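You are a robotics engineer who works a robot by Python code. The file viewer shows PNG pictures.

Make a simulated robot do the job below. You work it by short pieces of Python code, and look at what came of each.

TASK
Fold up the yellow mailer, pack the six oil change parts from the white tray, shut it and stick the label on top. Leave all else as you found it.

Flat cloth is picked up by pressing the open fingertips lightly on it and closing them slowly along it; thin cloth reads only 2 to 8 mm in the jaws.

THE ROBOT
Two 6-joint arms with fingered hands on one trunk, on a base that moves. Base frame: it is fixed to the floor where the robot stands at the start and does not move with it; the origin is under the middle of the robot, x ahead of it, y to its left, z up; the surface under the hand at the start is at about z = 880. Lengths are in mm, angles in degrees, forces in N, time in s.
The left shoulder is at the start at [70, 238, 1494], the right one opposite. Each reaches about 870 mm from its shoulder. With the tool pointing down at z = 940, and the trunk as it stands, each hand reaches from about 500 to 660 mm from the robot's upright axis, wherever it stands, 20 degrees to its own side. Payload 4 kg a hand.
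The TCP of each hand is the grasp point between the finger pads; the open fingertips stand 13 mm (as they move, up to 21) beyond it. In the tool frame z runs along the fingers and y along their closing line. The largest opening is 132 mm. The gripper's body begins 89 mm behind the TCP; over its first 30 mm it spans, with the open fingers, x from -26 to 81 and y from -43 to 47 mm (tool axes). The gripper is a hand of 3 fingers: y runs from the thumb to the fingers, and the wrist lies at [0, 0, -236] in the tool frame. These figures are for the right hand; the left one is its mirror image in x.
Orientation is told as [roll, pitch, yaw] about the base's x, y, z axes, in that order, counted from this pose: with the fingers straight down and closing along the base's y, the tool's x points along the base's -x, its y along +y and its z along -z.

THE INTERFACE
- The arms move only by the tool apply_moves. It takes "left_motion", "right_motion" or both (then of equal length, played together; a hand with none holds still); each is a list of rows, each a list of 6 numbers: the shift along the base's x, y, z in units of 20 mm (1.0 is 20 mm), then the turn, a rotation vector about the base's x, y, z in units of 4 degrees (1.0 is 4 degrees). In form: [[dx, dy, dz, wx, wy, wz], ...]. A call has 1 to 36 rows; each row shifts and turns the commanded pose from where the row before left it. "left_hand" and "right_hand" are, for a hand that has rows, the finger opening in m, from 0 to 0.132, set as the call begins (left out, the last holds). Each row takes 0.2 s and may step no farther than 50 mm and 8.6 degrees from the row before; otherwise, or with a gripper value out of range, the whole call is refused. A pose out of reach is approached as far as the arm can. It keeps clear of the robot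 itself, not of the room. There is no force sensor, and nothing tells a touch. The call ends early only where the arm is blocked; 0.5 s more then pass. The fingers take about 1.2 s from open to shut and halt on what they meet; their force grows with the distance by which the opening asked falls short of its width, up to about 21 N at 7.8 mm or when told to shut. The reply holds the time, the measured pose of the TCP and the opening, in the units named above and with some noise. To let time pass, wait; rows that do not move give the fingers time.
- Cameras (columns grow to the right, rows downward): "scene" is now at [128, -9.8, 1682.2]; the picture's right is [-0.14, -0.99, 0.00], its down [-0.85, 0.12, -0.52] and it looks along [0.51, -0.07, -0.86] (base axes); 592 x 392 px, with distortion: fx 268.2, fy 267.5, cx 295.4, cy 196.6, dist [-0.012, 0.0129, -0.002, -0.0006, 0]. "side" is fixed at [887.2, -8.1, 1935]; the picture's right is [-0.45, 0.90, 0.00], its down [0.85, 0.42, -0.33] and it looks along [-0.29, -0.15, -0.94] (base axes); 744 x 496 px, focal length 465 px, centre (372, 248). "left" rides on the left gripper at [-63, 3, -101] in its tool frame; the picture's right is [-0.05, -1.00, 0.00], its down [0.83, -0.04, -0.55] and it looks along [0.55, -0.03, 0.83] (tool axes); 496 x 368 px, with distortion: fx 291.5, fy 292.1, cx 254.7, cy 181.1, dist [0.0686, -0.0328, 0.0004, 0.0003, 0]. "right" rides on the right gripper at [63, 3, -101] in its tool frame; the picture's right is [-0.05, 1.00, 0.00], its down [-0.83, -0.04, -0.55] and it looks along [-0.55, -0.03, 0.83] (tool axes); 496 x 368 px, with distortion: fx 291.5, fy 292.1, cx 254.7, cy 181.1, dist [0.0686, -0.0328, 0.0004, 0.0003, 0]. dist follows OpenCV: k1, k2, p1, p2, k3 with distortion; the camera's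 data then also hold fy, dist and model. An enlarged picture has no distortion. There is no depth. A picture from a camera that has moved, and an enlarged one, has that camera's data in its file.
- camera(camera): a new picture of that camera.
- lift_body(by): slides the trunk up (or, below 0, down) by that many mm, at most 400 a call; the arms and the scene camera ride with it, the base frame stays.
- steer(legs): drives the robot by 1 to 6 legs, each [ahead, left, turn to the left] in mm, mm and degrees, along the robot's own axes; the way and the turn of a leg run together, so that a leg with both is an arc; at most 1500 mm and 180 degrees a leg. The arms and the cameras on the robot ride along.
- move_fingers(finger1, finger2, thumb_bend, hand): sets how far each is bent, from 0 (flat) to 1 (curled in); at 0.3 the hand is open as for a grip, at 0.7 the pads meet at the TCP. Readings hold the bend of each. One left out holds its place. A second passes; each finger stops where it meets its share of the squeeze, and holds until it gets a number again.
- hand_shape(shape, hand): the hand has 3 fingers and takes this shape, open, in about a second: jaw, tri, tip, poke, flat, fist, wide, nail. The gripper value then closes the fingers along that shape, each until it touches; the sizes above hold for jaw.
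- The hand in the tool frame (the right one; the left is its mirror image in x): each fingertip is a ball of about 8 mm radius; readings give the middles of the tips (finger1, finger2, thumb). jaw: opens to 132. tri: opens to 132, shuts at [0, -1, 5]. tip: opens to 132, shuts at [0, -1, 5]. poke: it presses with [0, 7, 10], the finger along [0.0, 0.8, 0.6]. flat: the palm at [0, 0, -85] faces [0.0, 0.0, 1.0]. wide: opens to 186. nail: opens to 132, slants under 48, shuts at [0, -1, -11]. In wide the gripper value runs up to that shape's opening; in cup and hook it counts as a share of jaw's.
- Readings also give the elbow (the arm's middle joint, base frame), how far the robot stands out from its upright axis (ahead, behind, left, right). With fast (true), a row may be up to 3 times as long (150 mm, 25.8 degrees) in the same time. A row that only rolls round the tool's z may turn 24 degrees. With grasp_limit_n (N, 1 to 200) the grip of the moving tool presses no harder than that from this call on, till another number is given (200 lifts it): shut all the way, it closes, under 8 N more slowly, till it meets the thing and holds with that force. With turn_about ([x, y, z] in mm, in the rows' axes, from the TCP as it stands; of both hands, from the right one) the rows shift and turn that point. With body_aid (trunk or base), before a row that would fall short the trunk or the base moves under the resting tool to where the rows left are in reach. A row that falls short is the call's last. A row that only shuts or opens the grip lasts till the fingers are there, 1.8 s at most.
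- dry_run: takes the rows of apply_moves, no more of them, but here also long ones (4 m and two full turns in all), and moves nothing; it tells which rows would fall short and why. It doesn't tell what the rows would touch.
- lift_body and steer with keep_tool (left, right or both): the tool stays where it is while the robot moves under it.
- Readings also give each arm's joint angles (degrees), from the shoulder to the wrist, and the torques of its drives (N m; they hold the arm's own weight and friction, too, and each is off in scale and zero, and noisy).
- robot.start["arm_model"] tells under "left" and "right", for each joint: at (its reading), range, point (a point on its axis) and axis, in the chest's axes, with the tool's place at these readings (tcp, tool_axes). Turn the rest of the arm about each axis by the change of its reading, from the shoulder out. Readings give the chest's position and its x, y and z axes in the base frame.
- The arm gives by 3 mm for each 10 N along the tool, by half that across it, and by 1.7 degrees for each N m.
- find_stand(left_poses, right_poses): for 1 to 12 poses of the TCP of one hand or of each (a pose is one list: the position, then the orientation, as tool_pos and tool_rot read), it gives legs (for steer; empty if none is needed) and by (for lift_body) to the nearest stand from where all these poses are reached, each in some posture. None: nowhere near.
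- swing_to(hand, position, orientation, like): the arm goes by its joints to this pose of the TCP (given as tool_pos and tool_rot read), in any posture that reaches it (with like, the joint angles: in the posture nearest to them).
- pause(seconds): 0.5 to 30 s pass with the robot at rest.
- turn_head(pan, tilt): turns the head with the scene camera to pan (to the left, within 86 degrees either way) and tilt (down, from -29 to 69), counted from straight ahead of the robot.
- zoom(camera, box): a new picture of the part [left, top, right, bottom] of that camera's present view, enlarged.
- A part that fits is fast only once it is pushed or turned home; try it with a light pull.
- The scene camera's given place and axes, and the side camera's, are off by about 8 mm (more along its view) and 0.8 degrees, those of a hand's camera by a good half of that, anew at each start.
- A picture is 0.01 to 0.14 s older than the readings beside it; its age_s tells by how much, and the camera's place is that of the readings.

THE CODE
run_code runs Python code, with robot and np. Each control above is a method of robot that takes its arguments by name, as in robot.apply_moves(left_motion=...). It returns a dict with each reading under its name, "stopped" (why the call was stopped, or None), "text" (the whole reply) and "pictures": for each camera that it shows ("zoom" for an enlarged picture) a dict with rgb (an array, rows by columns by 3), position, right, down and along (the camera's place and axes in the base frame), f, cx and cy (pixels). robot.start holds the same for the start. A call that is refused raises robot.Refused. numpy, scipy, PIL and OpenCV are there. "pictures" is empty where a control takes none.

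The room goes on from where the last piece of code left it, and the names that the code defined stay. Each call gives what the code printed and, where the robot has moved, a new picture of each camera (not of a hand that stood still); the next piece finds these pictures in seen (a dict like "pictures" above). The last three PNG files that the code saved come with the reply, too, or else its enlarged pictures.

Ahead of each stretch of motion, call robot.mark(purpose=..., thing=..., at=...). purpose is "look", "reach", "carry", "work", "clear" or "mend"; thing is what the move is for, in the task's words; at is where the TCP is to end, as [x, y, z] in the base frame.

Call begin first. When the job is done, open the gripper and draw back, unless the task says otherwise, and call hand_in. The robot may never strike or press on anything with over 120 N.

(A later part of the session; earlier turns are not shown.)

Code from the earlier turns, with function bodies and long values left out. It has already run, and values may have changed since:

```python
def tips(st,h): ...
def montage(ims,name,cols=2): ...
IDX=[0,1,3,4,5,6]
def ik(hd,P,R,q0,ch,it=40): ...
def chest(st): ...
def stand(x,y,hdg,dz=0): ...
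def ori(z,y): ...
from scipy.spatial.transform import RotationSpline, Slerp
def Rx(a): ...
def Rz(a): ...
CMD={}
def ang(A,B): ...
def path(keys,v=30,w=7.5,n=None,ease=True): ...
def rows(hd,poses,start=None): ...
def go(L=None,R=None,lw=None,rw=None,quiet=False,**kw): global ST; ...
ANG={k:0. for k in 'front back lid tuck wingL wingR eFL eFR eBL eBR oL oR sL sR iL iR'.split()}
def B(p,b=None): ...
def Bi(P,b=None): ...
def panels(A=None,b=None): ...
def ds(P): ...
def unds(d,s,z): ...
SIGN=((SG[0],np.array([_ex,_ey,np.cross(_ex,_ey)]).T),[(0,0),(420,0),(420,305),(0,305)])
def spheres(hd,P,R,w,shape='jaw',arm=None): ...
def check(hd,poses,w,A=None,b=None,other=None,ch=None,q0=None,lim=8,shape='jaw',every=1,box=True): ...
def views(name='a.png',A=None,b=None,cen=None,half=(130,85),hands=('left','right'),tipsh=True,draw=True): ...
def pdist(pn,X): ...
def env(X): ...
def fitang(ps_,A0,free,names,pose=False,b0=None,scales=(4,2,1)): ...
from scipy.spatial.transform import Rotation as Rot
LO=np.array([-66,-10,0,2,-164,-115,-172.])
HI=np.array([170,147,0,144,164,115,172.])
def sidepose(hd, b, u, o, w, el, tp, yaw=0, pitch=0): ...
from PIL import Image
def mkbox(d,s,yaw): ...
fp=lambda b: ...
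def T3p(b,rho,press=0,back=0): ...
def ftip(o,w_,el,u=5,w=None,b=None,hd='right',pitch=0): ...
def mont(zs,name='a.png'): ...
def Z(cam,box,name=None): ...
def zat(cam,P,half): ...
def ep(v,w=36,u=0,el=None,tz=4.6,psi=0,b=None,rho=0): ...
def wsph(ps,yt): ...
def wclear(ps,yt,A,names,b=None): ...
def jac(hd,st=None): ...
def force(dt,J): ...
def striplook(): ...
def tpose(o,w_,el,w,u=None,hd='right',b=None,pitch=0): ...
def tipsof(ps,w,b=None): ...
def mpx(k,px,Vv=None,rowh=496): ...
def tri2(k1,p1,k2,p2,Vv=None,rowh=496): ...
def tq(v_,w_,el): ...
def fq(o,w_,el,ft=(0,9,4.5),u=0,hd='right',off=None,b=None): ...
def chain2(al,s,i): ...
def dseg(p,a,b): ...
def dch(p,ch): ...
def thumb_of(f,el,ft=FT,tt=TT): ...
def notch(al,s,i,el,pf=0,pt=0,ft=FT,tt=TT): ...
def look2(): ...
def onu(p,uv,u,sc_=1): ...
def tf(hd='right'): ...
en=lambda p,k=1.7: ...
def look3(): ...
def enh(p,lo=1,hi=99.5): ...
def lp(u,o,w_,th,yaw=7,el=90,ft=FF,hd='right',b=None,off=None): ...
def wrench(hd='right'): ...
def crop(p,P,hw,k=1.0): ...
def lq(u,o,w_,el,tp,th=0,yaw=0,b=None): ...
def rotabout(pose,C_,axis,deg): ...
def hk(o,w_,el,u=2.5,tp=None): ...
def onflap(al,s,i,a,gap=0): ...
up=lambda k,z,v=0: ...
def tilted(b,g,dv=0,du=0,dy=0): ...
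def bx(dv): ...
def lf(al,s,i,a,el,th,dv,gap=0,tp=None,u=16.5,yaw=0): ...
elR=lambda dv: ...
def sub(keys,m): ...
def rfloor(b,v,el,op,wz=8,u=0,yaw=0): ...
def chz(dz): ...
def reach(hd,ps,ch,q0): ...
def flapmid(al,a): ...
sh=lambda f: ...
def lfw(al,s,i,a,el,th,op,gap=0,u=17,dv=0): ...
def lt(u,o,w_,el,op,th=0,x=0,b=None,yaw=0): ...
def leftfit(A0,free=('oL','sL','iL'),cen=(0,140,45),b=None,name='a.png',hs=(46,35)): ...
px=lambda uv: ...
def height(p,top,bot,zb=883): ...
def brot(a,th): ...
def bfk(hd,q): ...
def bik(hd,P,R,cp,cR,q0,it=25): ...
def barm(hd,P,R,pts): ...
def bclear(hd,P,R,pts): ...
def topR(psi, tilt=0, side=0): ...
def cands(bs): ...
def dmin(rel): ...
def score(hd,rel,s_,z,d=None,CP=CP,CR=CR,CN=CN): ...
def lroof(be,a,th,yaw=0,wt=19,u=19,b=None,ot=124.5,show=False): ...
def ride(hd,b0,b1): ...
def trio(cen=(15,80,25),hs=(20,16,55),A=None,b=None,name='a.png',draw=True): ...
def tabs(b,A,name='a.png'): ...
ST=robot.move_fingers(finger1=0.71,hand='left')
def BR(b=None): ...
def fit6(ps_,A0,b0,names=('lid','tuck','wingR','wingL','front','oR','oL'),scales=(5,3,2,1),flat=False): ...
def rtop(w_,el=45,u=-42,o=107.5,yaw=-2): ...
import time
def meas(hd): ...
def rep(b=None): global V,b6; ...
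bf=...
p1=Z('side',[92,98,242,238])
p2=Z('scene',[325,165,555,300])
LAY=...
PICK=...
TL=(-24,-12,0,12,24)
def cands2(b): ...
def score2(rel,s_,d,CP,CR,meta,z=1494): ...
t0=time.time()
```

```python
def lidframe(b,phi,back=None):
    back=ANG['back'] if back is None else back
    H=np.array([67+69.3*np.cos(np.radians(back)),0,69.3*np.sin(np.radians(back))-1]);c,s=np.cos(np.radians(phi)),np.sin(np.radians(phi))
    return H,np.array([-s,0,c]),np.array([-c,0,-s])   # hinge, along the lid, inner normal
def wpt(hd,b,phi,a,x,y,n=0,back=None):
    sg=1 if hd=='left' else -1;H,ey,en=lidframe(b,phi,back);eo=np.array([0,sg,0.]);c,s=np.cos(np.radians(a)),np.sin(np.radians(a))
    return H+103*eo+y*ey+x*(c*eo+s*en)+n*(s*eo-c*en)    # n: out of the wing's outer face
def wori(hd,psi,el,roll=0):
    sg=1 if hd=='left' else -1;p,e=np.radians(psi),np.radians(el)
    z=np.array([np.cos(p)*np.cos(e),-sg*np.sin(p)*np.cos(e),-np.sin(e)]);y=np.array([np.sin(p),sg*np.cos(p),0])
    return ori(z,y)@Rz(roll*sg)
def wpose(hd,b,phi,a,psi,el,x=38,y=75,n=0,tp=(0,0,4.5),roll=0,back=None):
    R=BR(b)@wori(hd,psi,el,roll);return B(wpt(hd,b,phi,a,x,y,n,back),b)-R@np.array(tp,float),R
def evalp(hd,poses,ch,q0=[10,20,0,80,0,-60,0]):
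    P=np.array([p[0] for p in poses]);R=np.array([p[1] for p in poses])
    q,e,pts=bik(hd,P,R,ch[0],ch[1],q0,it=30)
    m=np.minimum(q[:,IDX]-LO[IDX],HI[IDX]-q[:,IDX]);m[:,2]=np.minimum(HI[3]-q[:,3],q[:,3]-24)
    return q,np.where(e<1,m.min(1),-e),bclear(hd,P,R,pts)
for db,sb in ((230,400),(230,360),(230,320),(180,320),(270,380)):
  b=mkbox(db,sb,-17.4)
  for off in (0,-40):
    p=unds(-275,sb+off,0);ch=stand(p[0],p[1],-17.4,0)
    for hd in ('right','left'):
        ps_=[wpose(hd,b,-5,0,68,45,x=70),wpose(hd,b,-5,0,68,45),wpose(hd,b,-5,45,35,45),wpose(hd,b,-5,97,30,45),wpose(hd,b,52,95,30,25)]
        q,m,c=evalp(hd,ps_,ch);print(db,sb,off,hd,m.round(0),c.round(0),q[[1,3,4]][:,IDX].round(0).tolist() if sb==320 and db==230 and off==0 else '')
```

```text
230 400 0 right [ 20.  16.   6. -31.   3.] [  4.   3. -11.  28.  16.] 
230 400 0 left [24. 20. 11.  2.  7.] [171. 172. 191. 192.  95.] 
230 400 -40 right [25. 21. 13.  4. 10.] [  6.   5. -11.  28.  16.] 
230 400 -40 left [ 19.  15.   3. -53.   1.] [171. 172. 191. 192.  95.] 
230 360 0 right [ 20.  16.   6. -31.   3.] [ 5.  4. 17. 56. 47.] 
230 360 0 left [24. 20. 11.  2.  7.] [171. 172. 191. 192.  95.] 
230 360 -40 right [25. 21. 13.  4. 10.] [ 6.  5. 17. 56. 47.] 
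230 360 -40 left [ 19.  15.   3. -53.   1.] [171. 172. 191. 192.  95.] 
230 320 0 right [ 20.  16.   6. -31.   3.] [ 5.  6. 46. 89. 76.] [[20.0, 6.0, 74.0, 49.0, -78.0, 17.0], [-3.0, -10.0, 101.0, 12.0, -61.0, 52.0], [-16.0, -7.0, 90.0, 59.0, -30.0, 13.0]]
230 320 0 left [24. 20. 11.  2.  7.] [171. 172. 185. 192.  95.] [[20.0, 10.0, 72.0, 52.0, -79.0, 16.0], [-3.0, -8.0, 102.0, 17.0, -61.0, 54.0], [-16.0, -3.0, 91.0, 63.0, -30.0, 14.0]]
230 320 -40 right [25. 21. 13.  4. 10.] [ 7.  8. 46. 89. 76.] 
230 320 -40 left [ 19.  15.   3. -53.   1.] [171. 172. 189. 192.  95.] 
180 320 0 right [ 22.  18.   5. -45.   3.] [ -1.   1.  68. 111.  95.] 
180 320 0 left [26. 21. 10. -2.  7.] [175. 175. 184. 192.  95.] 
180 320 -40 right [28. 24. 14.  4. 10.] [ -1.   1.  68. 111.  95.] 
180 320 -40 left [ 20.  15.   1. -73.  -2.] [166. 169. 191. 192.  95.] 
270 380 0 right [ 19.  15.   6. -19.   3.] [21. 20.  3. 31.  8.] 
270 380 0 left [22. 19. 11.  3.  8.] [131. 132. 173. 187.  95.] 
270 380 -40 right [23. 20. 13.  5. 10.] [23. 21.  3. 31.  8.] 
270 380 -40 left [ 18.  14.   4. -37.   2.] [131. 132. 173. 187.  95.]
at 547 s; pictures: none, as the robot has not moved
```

```python
for db,sb,yw in ((200,365,-17.4),(215,365,-17.4),(215,365,-25),(215,345,-17.4),(230,370,-22)):
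    b=mkbox(db,sb,yw);CP,CR,meta=cands2(b);res=[]
    for rel in (50,54,58):
        for s_ in (660,680,700,720):
            o,_,_=score2(rel,s_,-dmin(rel)-3,CP,CR,meta);res.append((min(x[0] for x in o.values()),rel,s_,o))
    res.sort(key=lambda x:-x[0]);print(db,sb,yw)
    for x in res[:1]:print('  ',x)
    L_=(db+dmin(yw+15.9)+5)/np.cos(np.radians(yw+15.9));p=B([-L_,5,0],b);ch=stand(p[0],p[1],yw,0);print('   base',ds(p).round())
    for hd in ('right','left'):
        ps_=[wpose(hd,b,-5,0,68,55,x=70),wpose(hd,b,-5,0,68,55),wpose(hd,b,-5,45,45,50),wpose(hd,b,-5,97,40,40),wpose(hd,b,52,95,35,25)]
        q,m,c=evalp(hd,ps_,ch);print('   ',hd,m.round(0),c.round(0))
    T=BR(b)@BR(bf).T;pl=(b['c']+T@(CMD['left'][0]-bf['c']),T@CMD['left'][1])
    q,e,pts=ik('left',*pl,ST['left_joint angles'],chest(ST));print('    drag',pl[0].round(),q[IDX].round(),round(e,1))
```

```text
200 365 -17.4
   (14, 58, 700, {'cover': (43, 12, 330, 43, 0, 44), 'plug': (43, 12, 150, 49, 180, 43), 'red': (21, 0, 247, 21, 90, 46), 'filter': (46, 12, -20, 46, 180, 52), 'green': (14, 24, 165, 14, 270, 22), 'blue': (17, -12, 66, 37, 90, 17)})
   base [-273.  348.  883.]
    right [20. 15. 11.  7.  9.] [26. 25. 15. 36. 45.]
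    left [19. 14.  9.  5.  7.] [193. 194. 198. 184.  95.]
    drag [705.  23. 927.] [  65.    5.    2.   26.  -73. -123.] 3.5
215 365 -17.4
   (14, 58, 700, {'cover': (43, 12, 330, 43, 0, 49), 'plug': (46, 12, 150, 49, 180, 46), 'red': (21, 0, 247, 21, 90, 52), 'filter': (46, 12, -20, 46, 180, 49), 'green': (14, 24, 165, 14, 270, 28), 'blue': (23, -12, 66, 37, 90, 23)})
   base [-273.  347.  883.]
    right [20. 15. 11.  7.  9.] [24. 23. 16. 26. 39.]
    left [18. 14.  9.  5.  7.] [178. 179. 198. 184.  95.]
    drag [720.  19. 927.] [  59.    5.    9.   26.  -79. -120.] 20.3
215 365 -25
   (14, 58, 700, {'cover': (43, 12, 330, 43, 0, 50), 'plug': (44, 12, 150, 49, 180, 44), 'red': (21, 0, 247, 21, 90, 52), 'filter': (46, 12, -20, 46, 180, 50), 'green': (14, 24, 165, 14, 270, 16), 'blue': (23, -12, 66, 37, 90, 23)})
   base [-287.  280.  883.]
    right [19. 15. 11.  7.  9.] [15. 24. 21. 53. 67.]
    left [18. 14.  9.  5.  7.] [149. 154. 184. 184.  95.]
    drag [739.  11. 927.] [  60.    4.    9.   23.  -82. -125.] 45.6
215 345 -17.4
   (14, 58, 700, {'cover': (25, 24, 330, 25, 0, 54), 'plug': (28, 12, 150, 49, 0, 28), 'red': (21, 0, 247, 21, 90, 47), 'filter': (46, 12, -20, 46, 180, 52), 'green': (14, 24, 165, 14, 270, 24), 'blue': (20, -12, 66, 37, 90, 20)})
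   base [-273.  327.  883.]
    right [20. 15. 11.  7.  9.] [24. 25. 25. 39. 50.]
    left [18. 14.  9.  5.  7.] [178. 179. 195. 184.  95.]
    drag [725.  38. 927.] [  59.    6.    9.   26.  -80. -121.] 27.2
230 370 -22
   (17, 54, 680, {'cover': (34, 12, 150, 35, 0, 34), 'plug': (41, 0, 300, 41, 0, 43), 'red': (41, 0, 67, 41, 90, 47), 'filter': (48, 12, 160, 48, 180, 51), 'green': (17, -12, -15, 17, 90, 40), 'blue': (19, -12, 66, 32, 90, 19)})
   base [-282.  310.  883.]
    right [19. 15. 11.  7.  9.] [29. 27. 15. 29. 46.]
    left [17. 13.  9.  5.  7.] [146. 150. 190. 184.  95.]
    drag [745.   6. 927.] [  60.    3.    9.   23.  -81. -122.] 45.9
at 547 s; pictures: none, as the robot has not moved
```

```python
for db,sb,yw in ((185,370,-17.4),(190,370,-15)):
    b=mkbox(db,sb,yw);CP,CR,meta=cands2(b);res=[]
    for rel in (54,58,61):
        for s_ in (680,700,720):
            o,_,_=score2(rel,s_,-dmin(rel)-3,CP,CR,meta);res.append((min(x[0] for x in o.values()),rel,s_,o))
    res.sort(key=lambda x:-x[0]);print(db,sb,yw)
    for x in res[:2]:print('  ',x)
    L_=(db+dmin(yw+15.9)+5)/np.cos(np.radians(yw+15.9));p=B([-L_,5,0],b);ch=stand(p[0],p[1],yw,0);print('   base',ds(p).round())
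    for hd in ('right','left'):
        ps_=[wpose(hd,b,-5,0,68,55,x=70),wpose(hd,b,-5,0,68,55),wpose(hd,b,-5,45,45,50),wpose(hd,b,-5,97,40,40),wpose(hd,b,52,95,35,25)]
        q,m,c=evalp(hd,ps_,ch);print('   ',hd,m.round(0),c.round(0))
    T=BR(b)@BR(bf).T;pl=(b['c']+T@(CMD['left'][0]-bf['c']),T@CMD['left'][1])
    q,e,pts=ik('left',*pl,ST['left_joint angles'],chest(ST));print('    drag',pl[0].round(),q[IDX].round(),round(e,1))
    print(robot.dry_run(left_motion=rows('left',path([CMD['left'],pl],v=12)))['text'][:400])
```

```text
185 370 -17.4
   (13, 58, 680, {'cover': (43, 12, 330, 43, 0, 45), 'plug': (43, 12, 150, 50, 180, 43), 'red': (21, 0, 247, 21, 90, 47), 'filter': (42, 12, -20, 42, 180, 53), 'green': (13, 24, 165, 13, 270, 21), 'blue': (16, -12, 66, 24, 90, 16)})
   (12, 58, 700, {'cover': (40, 12, 330, 43, 0, 40), 'plug': (39, 12, 150, 49, 180, 39), 'red': (21, 0, 247, 21, 90, 42), 'filter': (46, 12, -20, 46, 180, 47), 'green': (14, 24, 165, 14, 270, 17), 'blue': (12, -12, 66, 37, 90, 12)})
   base [-273.  353.  883.]
    right [21. 16. 11.  6.  9.] [20. 23. 12. 42. 49.]
    left [19. 14.  9.  4.  7.] [196. 202. 198. 184.  95.]
    drag [690.  22. 927.] [  46.    6.   32.   27.  -89. -115.] 0.1
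every row is in reach
left fingertips at the last pose, as now bent (base frame): [[662.0, -23.0, 950.0], [685.0, -30.0, 950.0], [702.0, 65.0, 906.0]]
190 370 -15
   (14, 58, 700, {'cover': (42, 12, 330, 43, 0, 42), 'plug': (40, 12, 150, 49, 180, 40), 'red': (21, 0, 247, 21, 90, 44), 'filter': (46, 12, -20, 46, 180, 50), 'green': (14, 24, 165, 14, 270, 19), 'blue': (14, -12, 66, 37, 90, 14)})
   (13, 58, 680, {'cover': (43, 12, 330, 43, 0, 47), 'plug': (45, 12, 150, 50, 180, 45), 'red': (21, 0, 247, 21, 90, 49), 'filter': (43, 24, 160, 44, 180, 43), 'green': (13, 24, 165, 13, 270, 23), 'blue': (18, -12, 66, 24, 90, 18)})
   base [-272.  372.  883.]
    right [21. 16. 11.  7.  9.] [24. 23.  9. 32. 37.]
    left [19. 14.  9.  4.  7.] [202. 202. 198. 184.  95.]
    drag [688.  23. 927.] [  44.    6.   36.   28.  -89. -112.] 0.0
every row is in reach
left fingertips at the last pose, as now bent (base frame): [[662.0, -24.0, 950.0], [685.0, -30.0, 950.0], [699.0, 66.0, 906.0]]
at 547 s; pictures: scene, side
```

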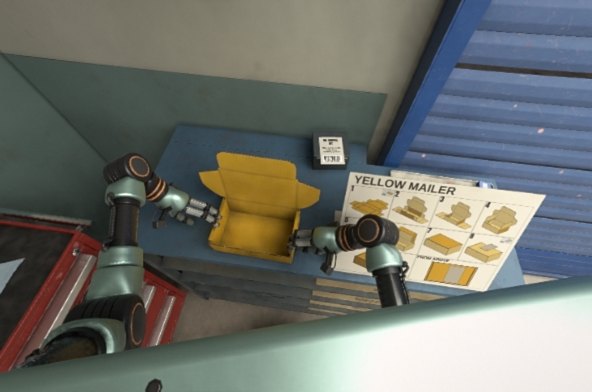

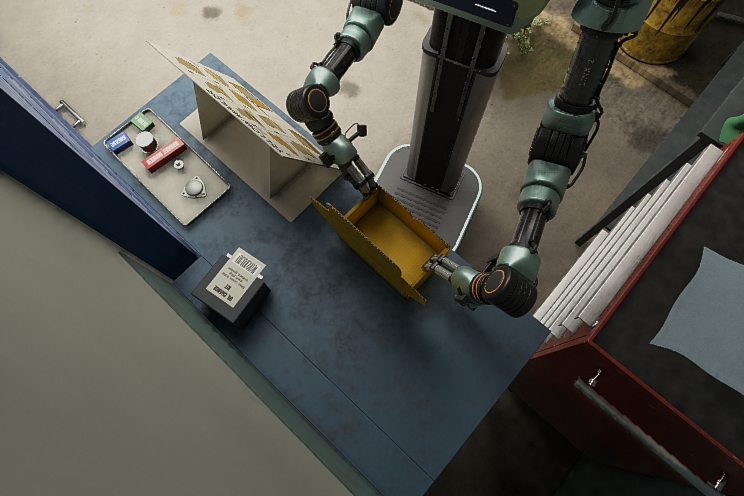

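```python
bt=mkbox(188,365,-17.4)
T=BR(bt)@BR(bf).T;pl=(bt['c']+T@(CMD['left'][0]-bf['c']),T@CMD['left'][1])
r0=CMD['right'];r1=(r0[0]+[-3,-4,32],r0[1]);r2=(r0[0]+[-5,-35,120],Rz(15)@r0[1]@Rx(-8))
Rp=sub([r0,r1,r2],[3,6])
check('right',Rp,8,ANG,bf,lim=15)
print(np.round(r2[1][:,2],2))
```

```text
0 [ 463 -242  951] [-19  -5 114  38 -82 -74]  sign:lamp:12 front:f1tip:11 eFR:f1tip:-0 oR:f1tip:-4 sR:f1tip:-4 iR:f1tip:-1
1 [ 462 -243  962] [-19  -5 116  38 -83 -73]  sign:lamp:18 eFR:f1tip:11 oR:f1tip:7 sR:f1tip:7 iR:f1tip:9
2 [ 461 -245  977] [-19  -5 119  38 -85 -71]  
3 [ 461 -247  986] [-18  -2 119  42 -87 -71]  
4 [ 460 -251  998] [-17   0 120  46 -89 -71]  
5 [ 460 -256 1013] [-15   4 120  51 -90 -70]  
6 [ 460 -262 1029] [-14   7 121  56 -92 -69]  
7 [ 459 -269 1046] [-12  11 122  61 -93 -67]  
8 [ 459 -276 1065] [-10  15 122  67 -93 -66]  
[ 0.1  0.8 -0.6]
at 547 s; pictures: none, as the robot has not moved
```

```python
Ld=path([CMD['left'],pl],v=11)
Lp=[CMD['left']]*3+Ld
robot.mark(purpose='carry',thing='yellow mailer',at=[float(x) for x in pl[0]])
go(Lp,Rp)
V=views('a.png',ANG,bt,draw=True)
A_,b_=fitang([V['side'],V['scene']],ANG,[],['lid','tuck','wingR','wingL','front','oR','oL'],pose=True,b0=bt);print(ds(b_['c']))
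print('tipsL',[np.round(Bi(t,b_),1) for t in tips(ST,'left')])
```

```text
t 550.7 stopped None base [102.3, -187.3, 0.2] chest z 1431.2
left [693.5  28.2 931.9] err [-0.3  1.8  4.9] [-0.1  0.4 -0.1] w 81.9 q [  45.     6.4   35.5   27.6  -91.2 -114.7] 
    tq [14.67, 1.84, 6.13, 0.23, -0.15, 0.12] tips [[-11.6, 48.8, 6.0], [13.1, 49.8, 5.1], [-0.2, -50.9, 4.1]]
right [ 461.8 -274.9 1067.7] err [2.6 1.3 2.5] [-0.2 -0.2 -0.4] w 9.3 q [-10.9  13.9 124.   65.9 -93.7 -65.4] 
    tq [5.18, 2.44, 6.39, 0.59, 0.29, -0.02] tips [[11.8, 11.6, 5.1], [-12.1, 12.9, 4.9], [0.1, -12.6, 3.7]]
{} [594.7 -73.2 -34.5] inliers 0.58
[125.1 331.6 882.8]
tipsL [array([26.6, 91.5, 64.5]), array([50.4, 98.2, 65.6]), array([ 10.6, 181.8,  23.7])]
at 551 s; pictures: scene, right, left, side, a.png
```

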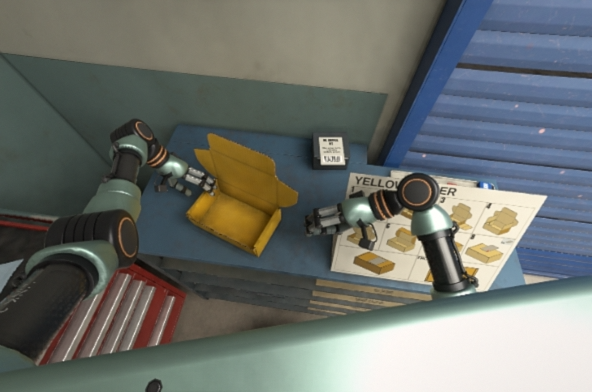

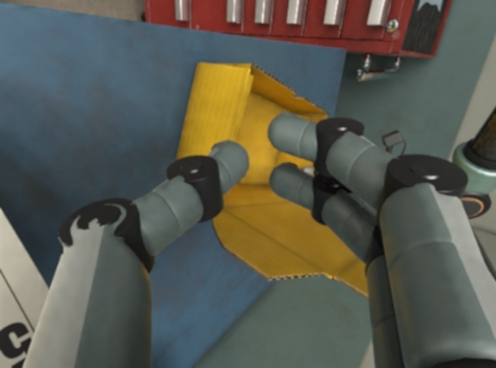

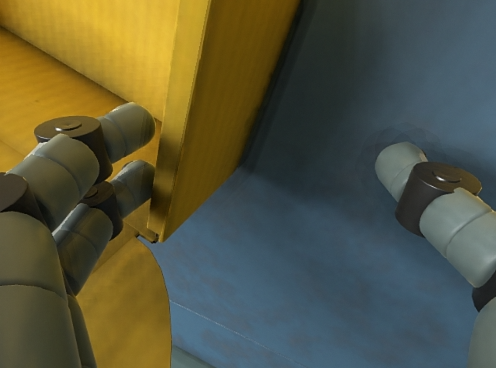

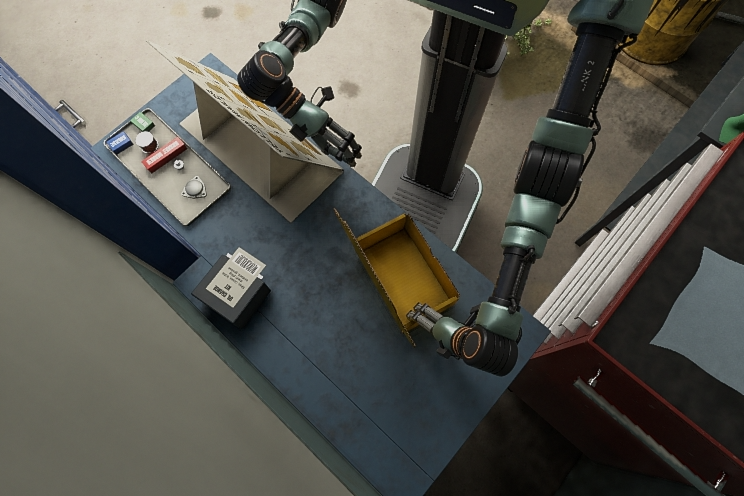

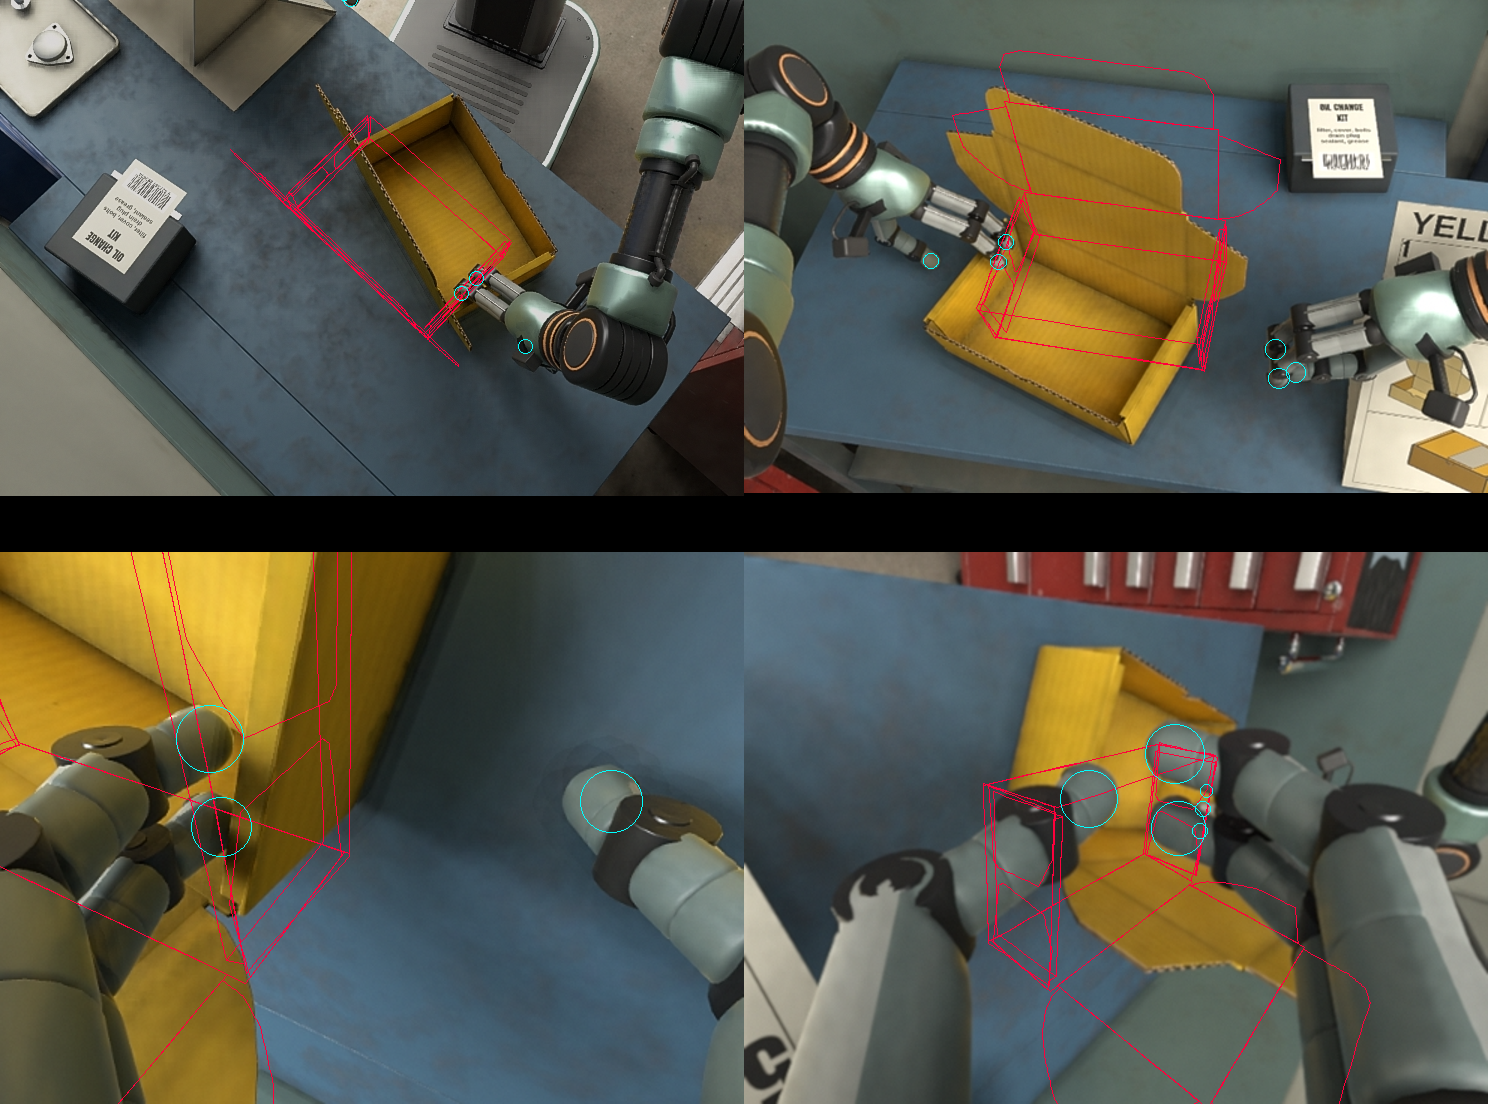

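```python
bf=b_;BOX=bf
TP=[0,0,4.5]
g1=sidepose('left',bf,20,110,46,78,TP,pitch=-20)
g2=sidepose('left',bt,20,110,46,78,TP,pitch=-20)
gm=(0.5*(CMD['left'][0]+g1[0])+BR(bf)@[-2,-6,3],Slerp([0,1],Rot.from_matrix([CMD['left'][1],g1[1]]))(0.4).as_matrix())
Lp=sub([CMD['left'],gm,g1],[3,4])
q=check('left',Lp,84,ANG,bf)
q=check('left',[g1,g2],12,ANG,[bf,bt],q0=q)
print(Bi(g1[0]-236*g1[1][:,2],bf))
```

```text
0 [687  21 930] [  41    6   43   27  -91 -116]  
1 [682  17 932] [  36    6   52   27  -92 -116]  
2 [678  13 933] [  33    5   57   27  -92 -118]  
3 [676  11 933] [  30    5   62   26  -91 -120]  
4 [675  10 933] [  27    5   66   26  -90 -122]  
5 [673   8 933] [  25    5   70   26  -89 -125]  
6 [673   8 933] [  23    5   73   26  -87 -128]  
0 [673   8 933] [  23    5   73   26  -87 -128]  eBL:thtip:4 oL:thtip:1 iL:f1tip:0
1 [697 -22 933] [  22   -1   74   17  -81 -110]  eBL:thtip:4 oL:thtip:1 iL:f1tip:0
[-60.5 160.  267.1]
at 551 s; pictures: none, as the robot has not moved
```

```python
robot.mark(purpose='mend',thing='yellow mailer',at=[float(x) for x in g1[0]])
go(Lp,quiet=True)
go([CMD['left']],lw=0,grasp_limit_n=16)
V=views('a.png',ANG,bf,draw=True,hands=('left',))
A_,b_=fitang([V['side'],V['scene']],ANG,[],['lid','tuck','wingR','wingL','front','oR','oL'],pose=True,b0=bf);print(ds(b_['c']))
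print('tipsL',[np.round(Bi(t,b_),1) for t in tips(ST,'left')])
```

```text
t 556.1 stopped None base [102.3, -187.3, 0.2] chest z 1430.8
left [671.6   7.3 938.2] err [-1.2 -0.4  5.3] [0.2 0.2 0.1] w 6.2 q [  21.6    4.9   75.8   25.9  -88.7 -127. ] 
    tq [11.23, 0.81, 6.97, 0.27, 0.23, 0.12] tips [[-12.7, 9.5, 4.8], [11.6, 9.7, 5.1], [0.2, -12.8, 3.4]]
{} [595.  -72.4 -34.5] inliers 0.57
[125.1 330.7 882.8]
tipsL [array([ 7. , 98.7, 48.6]), array([30. , 98.5, 56.5]), array([ 20.2, 120.8,  49.8])]
at 556 s; pictures: scene, left, side, a.png
```

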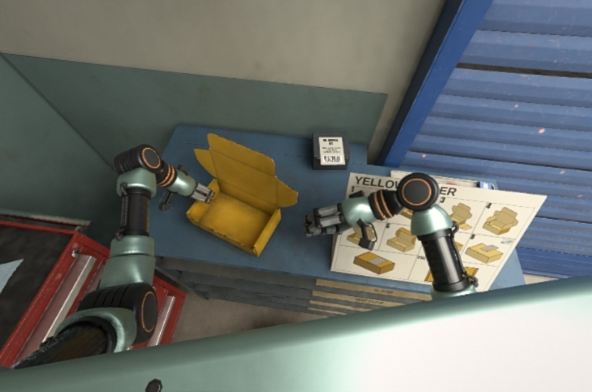

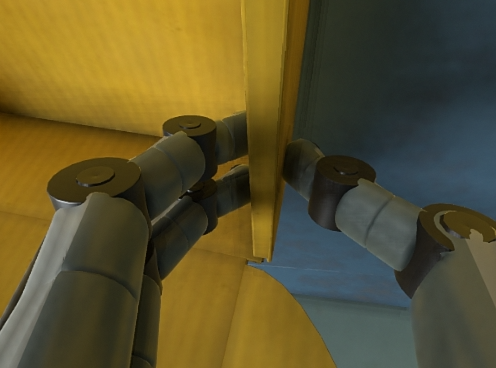

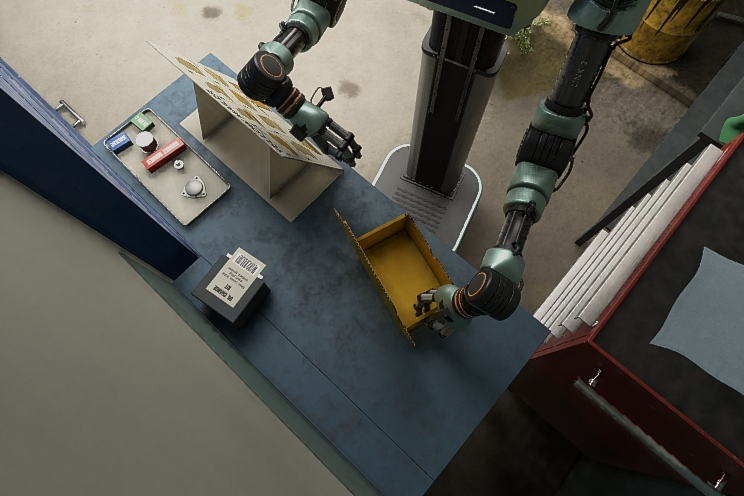

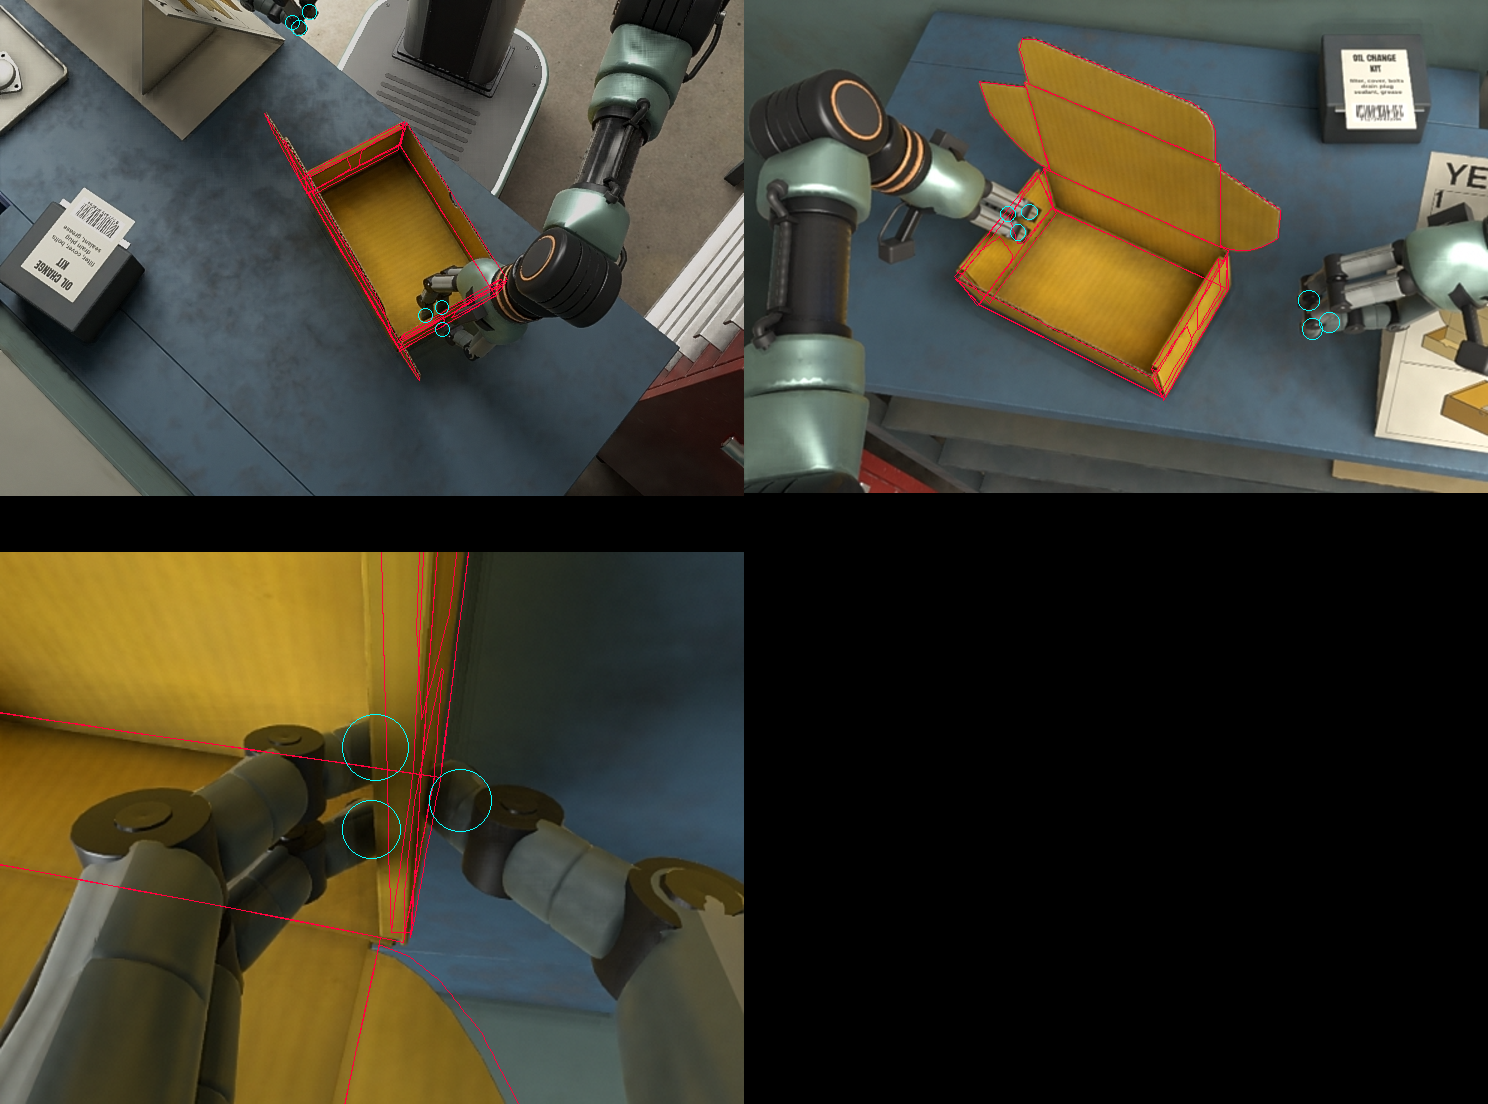

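```python
bt=mkbox(215,355,-17.4)
T=BR(bt)@BR(bf).T;pl=(bt['c']+T@(CMD['left'][0]-bf['c']),T@CMD['left'][1])
Lp=path([CMD['left'],pl],v=10,w=2.2)
check('left',Lp,12,box=False,every=20)
robot.mark(purpose='carry',thing='yellow mailer',at=[float(x) for x in pl[0]])
go(Lp)
V=views('a.png',ANG,bt,draw=True,hands=())
A_,b_=fitang([V['side'],V['scene']],ANG,[],['lid','tuck','wingR','wingL','front','oR','oL'],pose=True,b0=bt);print(ds(b_['c']))
print('tipsL',[np.round(Bi(t,b_),1) for t in tips(ST,'left')])
```

```text
0 [676   6 933] [  22    4   73   25  -87 -127]  
8 [726 -20 933] [  28   -1   65   17  -78 -111]  
t 558.3 stopped None base [102.3, -187.3, 0.2] chest z 1430.8
left [724.2 -19.  938.1] err [-1.4  1.   5.2] [ 0.3  0.3 -0.3] w 6.4 q [  27.4   -0.7   67.2   16.9  -79.9 -110.7] 
    tq [13.1, -0.02, 5.9, 0.14, 0.52, 0.07] tips [[-11.7, 7.9, 4.4], [11.6, 9.7, 5.1], [0.2, -12.8, 3.4]]
{} [ 669.6 -116.2  -20.7] inliers 0.71
[208.9 352.5 882.8]
tipsL [array([  7. , 101.1,  48.8]), array([ 29.1, 100.3,  56.4]), array([ 18.2, 122.2,  49.8])]
at 558 s; pictures: scene, left, side, a.png
```

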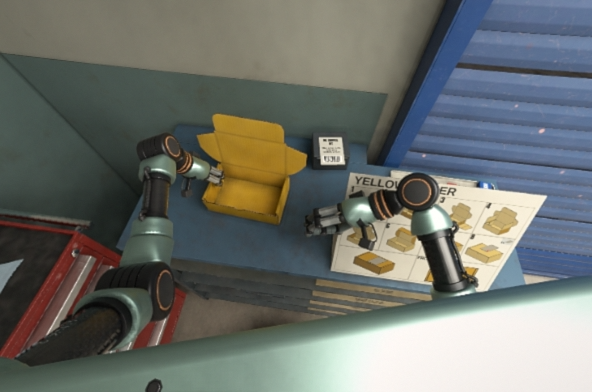

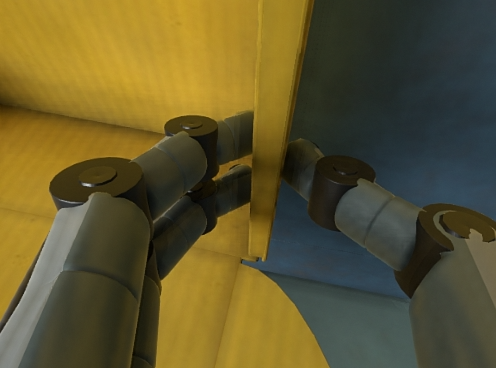

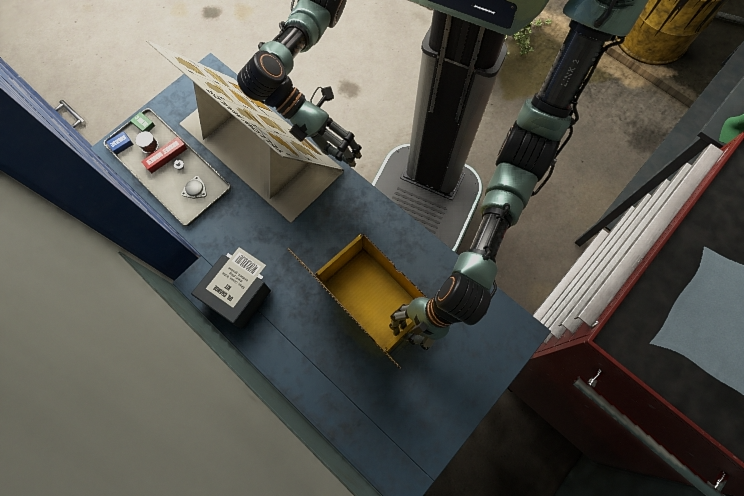

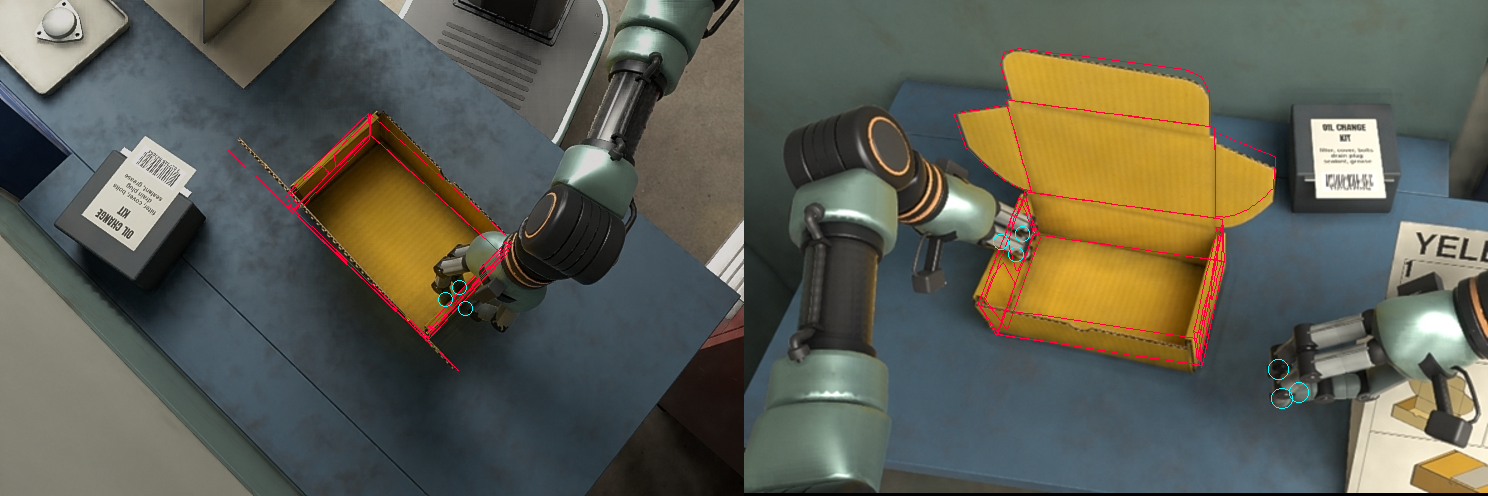

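```python
bf=b_;BOX=bf;B0=bf
TL=(-18,-12,-6,0,6,12,18)
CP,CR,meta=cands2(bf);res=[]
for rel in (48,51,54,57,60):
    for s_ in (650,670,690,710,730):
        for z in (1494,1470):
            o,_,_=score2(rel,s_,-dmin(rel)-3,CP,CR,meta,z);res.append((min(x[0] for x in o.values()),rel,s_,z,o))
res.sort(key=lambda x:-x[0])
for x in res[:8]:print(x)
```

```text
(20, 57, 710, 1494, {'cover': (33, 18, 330, 33, 0, 43), 'plug': (42, 6, 150, 47, 180, 42), 'red': (29, 0, 67, 29, 90, 41), 'filter': (40, 6, 10, 40, 180, 48), 'green': (20, -18, -15, 20, 90, 26), 'blue': (23, -6, 66, 25, 90, 23)})
(17, 57, 690, 1494, {'cover': (41, 12, 330, 41, 0, 43), 'plug': (47, 6, 120, 47, 180, 47), 'red': (34, 6, 67, 34, 90, 51), 'filter': (45, 18, 160, 46, 180, 45), 'green': (18, -18, -15, 18, 90, 30), 'blue': (17, -12, 66, 36, 90, 17)})
(10, 54, 670, 1494, {'cover': (35, 12, 150, 35, 0, 37), 'plug': (47, 6, 120, 47, 0, 48), 'red': (39, 0, 67, 41, 90, 39), 'filter': (48, -6, -20, 48, 0, 49), 'green': (19, -6, -15, 19, 90, 40), 'blue': (10, -12, 66, 18, 90, 10)})
(8, 51, 670, 1470, {'cover': (28, 18, 330, 28, 0, 30), 'plug': (40, 6, 120, 47, 0, 40), 'red': (27, 0, 67, 30, 90, 27), 'filter': (37, 6, -20, 44, 180, 37), 'green': (12, -18, -15, 16, 90, 12), 'blue': (8, -6, 66, 25, 90, 8)})
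(8, 60, 710, 1494, {'cover': (38, 12, 330, 39, 0, 38), 'plug': (36, 6, 90, 36, 180, 53), 'red': (34, 6, 67, 34, 90, 45), 'filter': (43, 18, -20, 43, 180, 51), 'green': (8, -6, -15, 8, 90, 35), 'blue': (25, -6, 66, 25, 90, 33)})
(7, 54, 690, 1494, {'cover': (27, 18, 0, 27, 0, 37), 'plug': (46, 6, 120, 47, 0, 46), 'red': (34, 0, 67, 41, 90, 34), 'filter': (44, 6, -20, 45, 180, 44), 'green': (18, -12, -15, 18, 90, 27), 'blue': (7, -12, 66, 34, 90, 7)})
(4, 51, 690, 1470, {'cover': (26, 18, 0, 27, 0, 26), 'plug': (38, 12, 0, 45, 0, 38), 'red': (23, 0, 67, 34, 90, 23), 'filter': (32, 6, 10, 40, 0, 32), 'green': (14, -12, -15, 14, 90, 16), 'blue': (4, -6, 66, 25, 90, 4)})
(4, 54, 650, 1494, {'cover': (36, 12, 330, 36, 0, 41), 'plug': (46, 6, 30, 46, 0, 48), 'red': (39, 0, 67, 39, 90, 44), 'filter': (47, -12, -20, 47, 0, 49), 'green': (12, -18, -15, 12, 90, 27), 'blue': (4, 18, 246, 5, 270, 4)})
at 558 s; pictures: none, as the robot has not moved
```

```python
rel,s_=56,698;pS=unds(-dmin(rel)-3,s_,0);hS=-15.9+rel;chS=stand(pS[0],pS[1],hS,0);print(pS,hS,dmin(rel))
def det(hd,P,R,ch,q0=[20,30,0,70,0,-80,0],w=50):
    q,e,pts=ik(hd,P,R,q0,ch,it=80);N,X,r=spheres(hd,P,R,w,'jaw',pts);D=env(X)
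    o=sorted((round((d-r).min()),k,N[(d-r).argmin()]) for k,d in D.items() if k!='table')[:2]
    return q,'q%s e%.0f %s'%(np.round(q[IDX]).astype(int).tolist(),e,o)
for k,(p,ps_) in PICK.items():
    for psi in (ps_ if k in('red','green','blue') else (-20,70,160,250)):
        for tl in ((-12,0,12) if k in('red','green','blue') else (0,)):
            print(k,psi,tl,det('right',np.array(p,float),topR(psi,tl),chS)[1])
for k,((u,v),ax,w) in LAY.items():
    for psi in ((90,270) if ax=='v' else (0,180)):
        for tl in (-12,0,12):
            print('box',k,psi,tl,det('right',B([u,v,w],bf),topR(psi+bf['yaw'],tl),chS)[1])
```

```text
[  78.1 -307.     0. ] 40.1 304.7126675726385
cover -20 0 q[-40, 62, 78, 72, -45, 45] e0 [(44, 'wall', 'f1'), (54, 'sign', 'fore')]
cover 70 0 q[-40, 62, 78, 72, -45, -45] e0 [(54, 'sign', 'fore'), (55, 'wall', 'wrist')]
cover 160 0 q[-40, 62, 78, 72, -45, -135] e0 [(45, 'wall', 'th'), (54, 'sign', 'fore')]
cover 250 0 q[-40, 62, 78, 72, -45, 135] e0 [(22, 'wall', 'cam'), (54, 'sign', 'fore')]
plug -20 0 q[-56, 69, 76, 90, -31, 35] e0 [(53, 'sign', 'fore'), (60, 'wall', 'f1')]
plug 70 0 q[-56, 69, 76, 90, -31, -55] e0 [(53, 'sign', 'fore'), (72, 'wall', 'wrist')]
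plug 160 0 q[-56, 69, 76, 90, -31, -145] e0 [(53, 'sign', 'fore'), (61, 'wall', 'th')]
plug 250 0 q[-56, 69, 76, 90, -31, 125] e0 [(38, 'wall', 'cam'), (53, 'sign', 'fore')]
red 67 -12 q[-66, 94, 95, -74, -12, 135] e290 [(26, 'sign', 'wrist'), (94, 'wall', 'f2tip')]
red 67 0 q[-57, 67, 69, 102, -31, -68] e0 [(53, 'sign', 'fore'), (67, 'wall', 'wrist')]
red 67 12 q[-39, 61, 52, 100, -55, -80] e0 [(18, 'wall', 'wrist'), (71, 'sign', 'fore')]
red 247 -12 q[-39, 61, 52, 100, -55, 100] e0 [(13, 'wall', 'cam'), (71, 'sign', 'fore')]
red 247 0 q[-57, 67, 69, 102, -31, 112] e0 [(33, 'wall', 'cam'), (53, 'sign', 'fore')]
red 247 12 q[-66, 68, 79, 66, -14, 152] e3 [(18, 'sign', 'fore'), (56, 'wall', 'cam')]
filter -20 0 q[-57, 65, 58, 117, -34, 0] e0 [(47, 'wall', 'f1'), (59, 'sign', 'fore')]
filter 70 0 q[-57, 65, 58, 117, -34, -90] e0 [(59, 'sign', 'fore'), (59, 'wall', 'wrist')]
filter 160 0 q[-57, 65, 58, 117, -34, -172] e27 [(48, 'wall', 'th'), (59, 'sign', 'fore')]
filter 250 0 q[-57, 65, 58, 117, -34, 90] e0 [(25, 'wall', 'cam'), (59, 'sign', 'fore')]
green -15 -12 q[-59, 62, 60, 92, -31, 15] e0 [(29, 'sign', 'fore'), (79, 'wall', 'f2')]
green -15 0 q[-56, 59, 49, 124, -36, -20] e0 [(39, 'sign', 'fore'), (79, 'wall', 'f2')]
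green -15 12 q[-37, 53, 21, 133, -57, -45] e0 [(38, 'sign', 'fore'), (79, 'wall', 'f2')]
green 165 -12 q[-55, 85, 96, 86, 40, -128] e666 [(69, 'wall', 'fore'), (101, 'sign', 'wrist')]
green 165 0 q[-56, 59, 49, 124, -36, -172] e99 [(39, 'sign', 'fore'), (80, 'wall', 'th')]
green 165 12 q[-59, 62, 60, 92, -31, -165] e0 [(29, 'sign', 'fore'), (80, 'wall', 'th')]
blue 66 -12 q[-45, 58, 40, 121, -30, -105] e0 [(40, 'wall', 'f2tip'), (46, 'sign', 'fore')]
blue 66 0 q[-26, 56, 22, 107, -54, -108] e31 [(13, 'wall', 'wrist'), (55, 'sign', 'fore')]
blue 66 12 q[-66, 99, 48, 164, -39, -131] e332 [(-46, 'wall', 'fore'), (173, 'sign', 'cam')]
blue 246 -12 q[-27, 55, 26, 103, -73, 80] e121 [(-35, 'wall', 'wrist'), (50, 'sign', 'fore')]
blue 246 0 q[-26, 56, 21, 107, -54, 72] e31 [(-20, 'wall', 'cam'), (55, 'sign', 'fore')]
blue 246 12 q[-45, 58, 40, 121, -30, 75] e0 [(3, 'wall', 'cam'), (46, 'sign', 'fore')]
box green 90 -12 q[38, -2, 33, -13, -65, -23] e0 [(100, 'sign', 'fore'), (184, 'disp', 'th')]
box green 90 0 q[47, 2, 17, 2, -64, -32] e20 [(145, 'sign', 'fore'), (177, 'disp', 'th')]
box green 90 12 q[47, 6, 19, 14, -73, -39] e32 [(132, 'sign', 'fore'), (156, 'wall', 'wrist')]
box green 270 -12 q[44, 6, 25, 14, -76, 142] e30 [(122, 'sign', 'fore'), (151, 'wall', 'cam')]
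box green 270 0 q[56, 2, 2, 1, -55, 148] e6 [(112, 'sign', 'fore'), (169, 'disp', 'f1')]
box green 270 12 q[37, -2, 33, -13, -65, 157] e0 [(100, 'sign', 'fore'), (176, 'disp', 'f1')]
box blue 90 -12 q[29, -7, 46, -18, -71, -21] e0 [(118, 'sign', 'fore'), (230, 'disp', 'th')]
box blue 90 0 q[35, -2, 38, -2, -73, -27] e0 [(100, 'sign', 'fore'), (222, 'disp', 'th')]
box blue 90 12 q[56, 2, 2, 13, -61, -37] e5 [(115, 'sign', 'fore'), (211, 'disp', 'palm')]
box blue 270 -12 q[57, 2, 2, 13, -59, 142] e5 [(120, 'sign', 'fore'), (190, 'disp', 'cam')]
box blue 270 0 q[35, -2, 38, -2, -73, 153] e0 [(100, 'sign', 'fore'), (203, 'disp', 'cam')]
box blue 270 12 q[29, -7, 46, -18, -71, 159] e0 [(118, 'sign', 'fore'), (219, 'disp', 'cam')]
box red 90 -12 q[31, -5, 48, -15, -74, -23] e0 [(106, 'sign', 'fore'), (207, 'disp', 'th')]
box red 90 0 q[37, 0, 38, 0, -76, -29] e0 [(94, 'sign', 'fore'), (199, 'disp', 'th')]
box red 90 12 q[56, 4, 2, 13, -65, -39] e8 [(110, 'sign', 'fore'), (184, 'wall', 'wrist')]
box red 270 -12 q[56, 4, 2, 13, -65, 141] e7 [(110, 'sign', 'fore'), (180, 'wall', 'cam')]
box red 270 0 q[37, 0, 38, 0, -76, 151] e0 [(94, 'sign', 'fore'), (190, 'disp', 'f1')]
box red 270 12 q[31, -5, 48, -15, -74, 156] e0 [(106, 'sign', 'fore'), (197, 'disp', 'f1')]
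box plug 0 -12 q[44, -1, 21, -6, -76, 64] e0 [(115, 'sign', 'fore'), (172, 'disp', 'f2')]
box plug 0 0 q[27, 2, 52, 1, -79, 60] e0 [(65, 'sign', 'fore'), (164, 'disp', 'f2')]
box plug 0 12 q[18, 5, 65, 11, -72, 57] e0 [(43, 'sign', 'fore'), (157, 'disp', 'f2')]
box plug 180 -12 q[18, 5, 65, 11, -72, -123] e0 [(43, 'sign', 'fore'), (162, 'disp', 'cam')]
box plug 180 0 q[27, 2, 52, 1, -79, -120] e0 [(65, 'sign', 'fore'), (173, 'disp', 'cam')]
box plug 180 12 q[44, -1, 21, -6, -76, -116] e0 [(115, 'sign', 'fore'), (181, 'disp', 'th')]
box filter 0 -12 q[30, 1, 48, -5, -88, 61] e0 [(73, 'sign', 'fore'), (144, 'disp', 'f2')]
box filter 0 0 q[19, 4, 65, 4, -84, 59] e0 [(48, 'sign', 'fore'), (138, 'disp', 'f2')]
box filter 0 12 q[11, 8, 75, 14, -76, 58] e0 [(26, 'sign', 'fore'), (132, 'disp', 'f2')]
box filter 180 -12 q[11, 8, 75, 14, -76, -122] e0 [(26, 'sign', 'fore'), (139, 'disp', 'th')]
box filter 180 0 q[19, 4, 65, 4, -84, -121] e0 [(48, 'sign', 'fore'), (146, 'disp', 'th')]
box filter 180 12 q[30, 1, 48, -5, -88, -119] e0 [(73, 'sign', 'fore'), (152, 'disp', 'th')]
box cover 0 -12 q[49, -4, 19, -7, -79, 67] e69 [(177, 'sign', 'fore'), (222, 'wall', 'f1')]
box cover 0 0 q[47, -2, 19, -2, -66, 64] e29 [(164, 'sign', 'fore'), (222, 'wall', 'f1')]
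box cover 0 12 q[41, 0, 26, 6, -57, 58] e0 [(104, 'sign', 'fore'), (223, 'wall', 'f1')]
box cover 180 -12 q[41, -1, 26, 6, -57, -122] e0 [(104, 'sign', 'fore'), (207, 'disp', 'cam')]
box cover 180 0 q[47, -2, 19, -2, -66, -116] e29 [(164, 'sign', 'fore'), (223, 'disp', 'cam')]
box cover 180 12 q[57, -4, 2, -7, -70, -112] e69 [(147, 'sign', 'fore'), (223, 'wall', 'th')]
at 558 s; pictures: none, as the robot has not moved
```

```python
l0=CMD['left'];l1=(l0[0]-l0[1][:,2]*62,l0[1])
l2=(np.array([600,70,1040.]),BR(bf)@wori('left',45,55)@Rz(60))
print(ang(l1[1],l2[1]))
l2=(np.array([610,60,1045.]),Rz(8)@Rot.from_rotvec(BR(bf)[:,1]*-12,degrees=True).as_matrix()@l0[1])
Lp=[l0,l0]+path([l0,(l1[0],l1[1],20),l2],v=35)
check('left',Lp,40,ANG,bf,every=2)
robot.mark(purpose='clear',thing='yellow mailer',at=[float(x) for x in l2[0]])
go(Lp,lw=40)
V=views('a.png',ANG,bf,draw=True,hands=())
A_,b_=fitang([V['side'],V['scene']],ANG,[],['lid','tuck','wingR','wingL','front','oR','oL'],pose=True,b0=bf);print(ds(b_['c']))
ims=[]
for cam,P,hf in (('scene',[0,104,25],14),('side',[0,-104,25],25),('scene',[0,0,30],42),('side',[0,0,30],62)):
    p=zat(cam,B(P,b_),hf);ims.append(Image.fromarray(p['rgb']).resize((744,int(p['rgb'].shape[0]*744/p['rgb'].shape[1])),Image.BICUBIC))
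montage(ims,'b.png')
```

```text
76.89865264345246
0 [726 -20 933] [  28   -1   65   17  -78 -111]  
2 [725 -19 943] [  28   -1   67   17  -80 -110]  
4 [715  -7 979] [  26    1   76   18  -87 -109]  
6 [ 689   14 1010] [  19    5   91   23  -90 -104]  
8 [ 628   49 1039] [  5  16 112  33 -86 -95]  
9 [ 610   60 1045] [  0  22 116  36 -83 -91]  
t 561.8 stopped None base [102.3, -187.2, 0.2] chest z 1432.0
left [ 606.6   59.5 1051.7] err [-3.4 -0.5  6.7] [0.1 0.4 0. ] w 40.1 q [  0.4  21.9 117.9  36.4 -84.3 -89.7] 
    tq [7.56, 3.82, 5.74, 0.27, 0.46, -0.01] tips [[-11.2, 28.2, 4.2], [12.2, 28.5, 4.3], [0.5, -28.8, 3.9]]
{} [ 670.  -116.2  -20.7] inliers 0.73
[209.3 352.3 882.8]
at 562 s; pictures: scene, left, side, a.png, b.png
```

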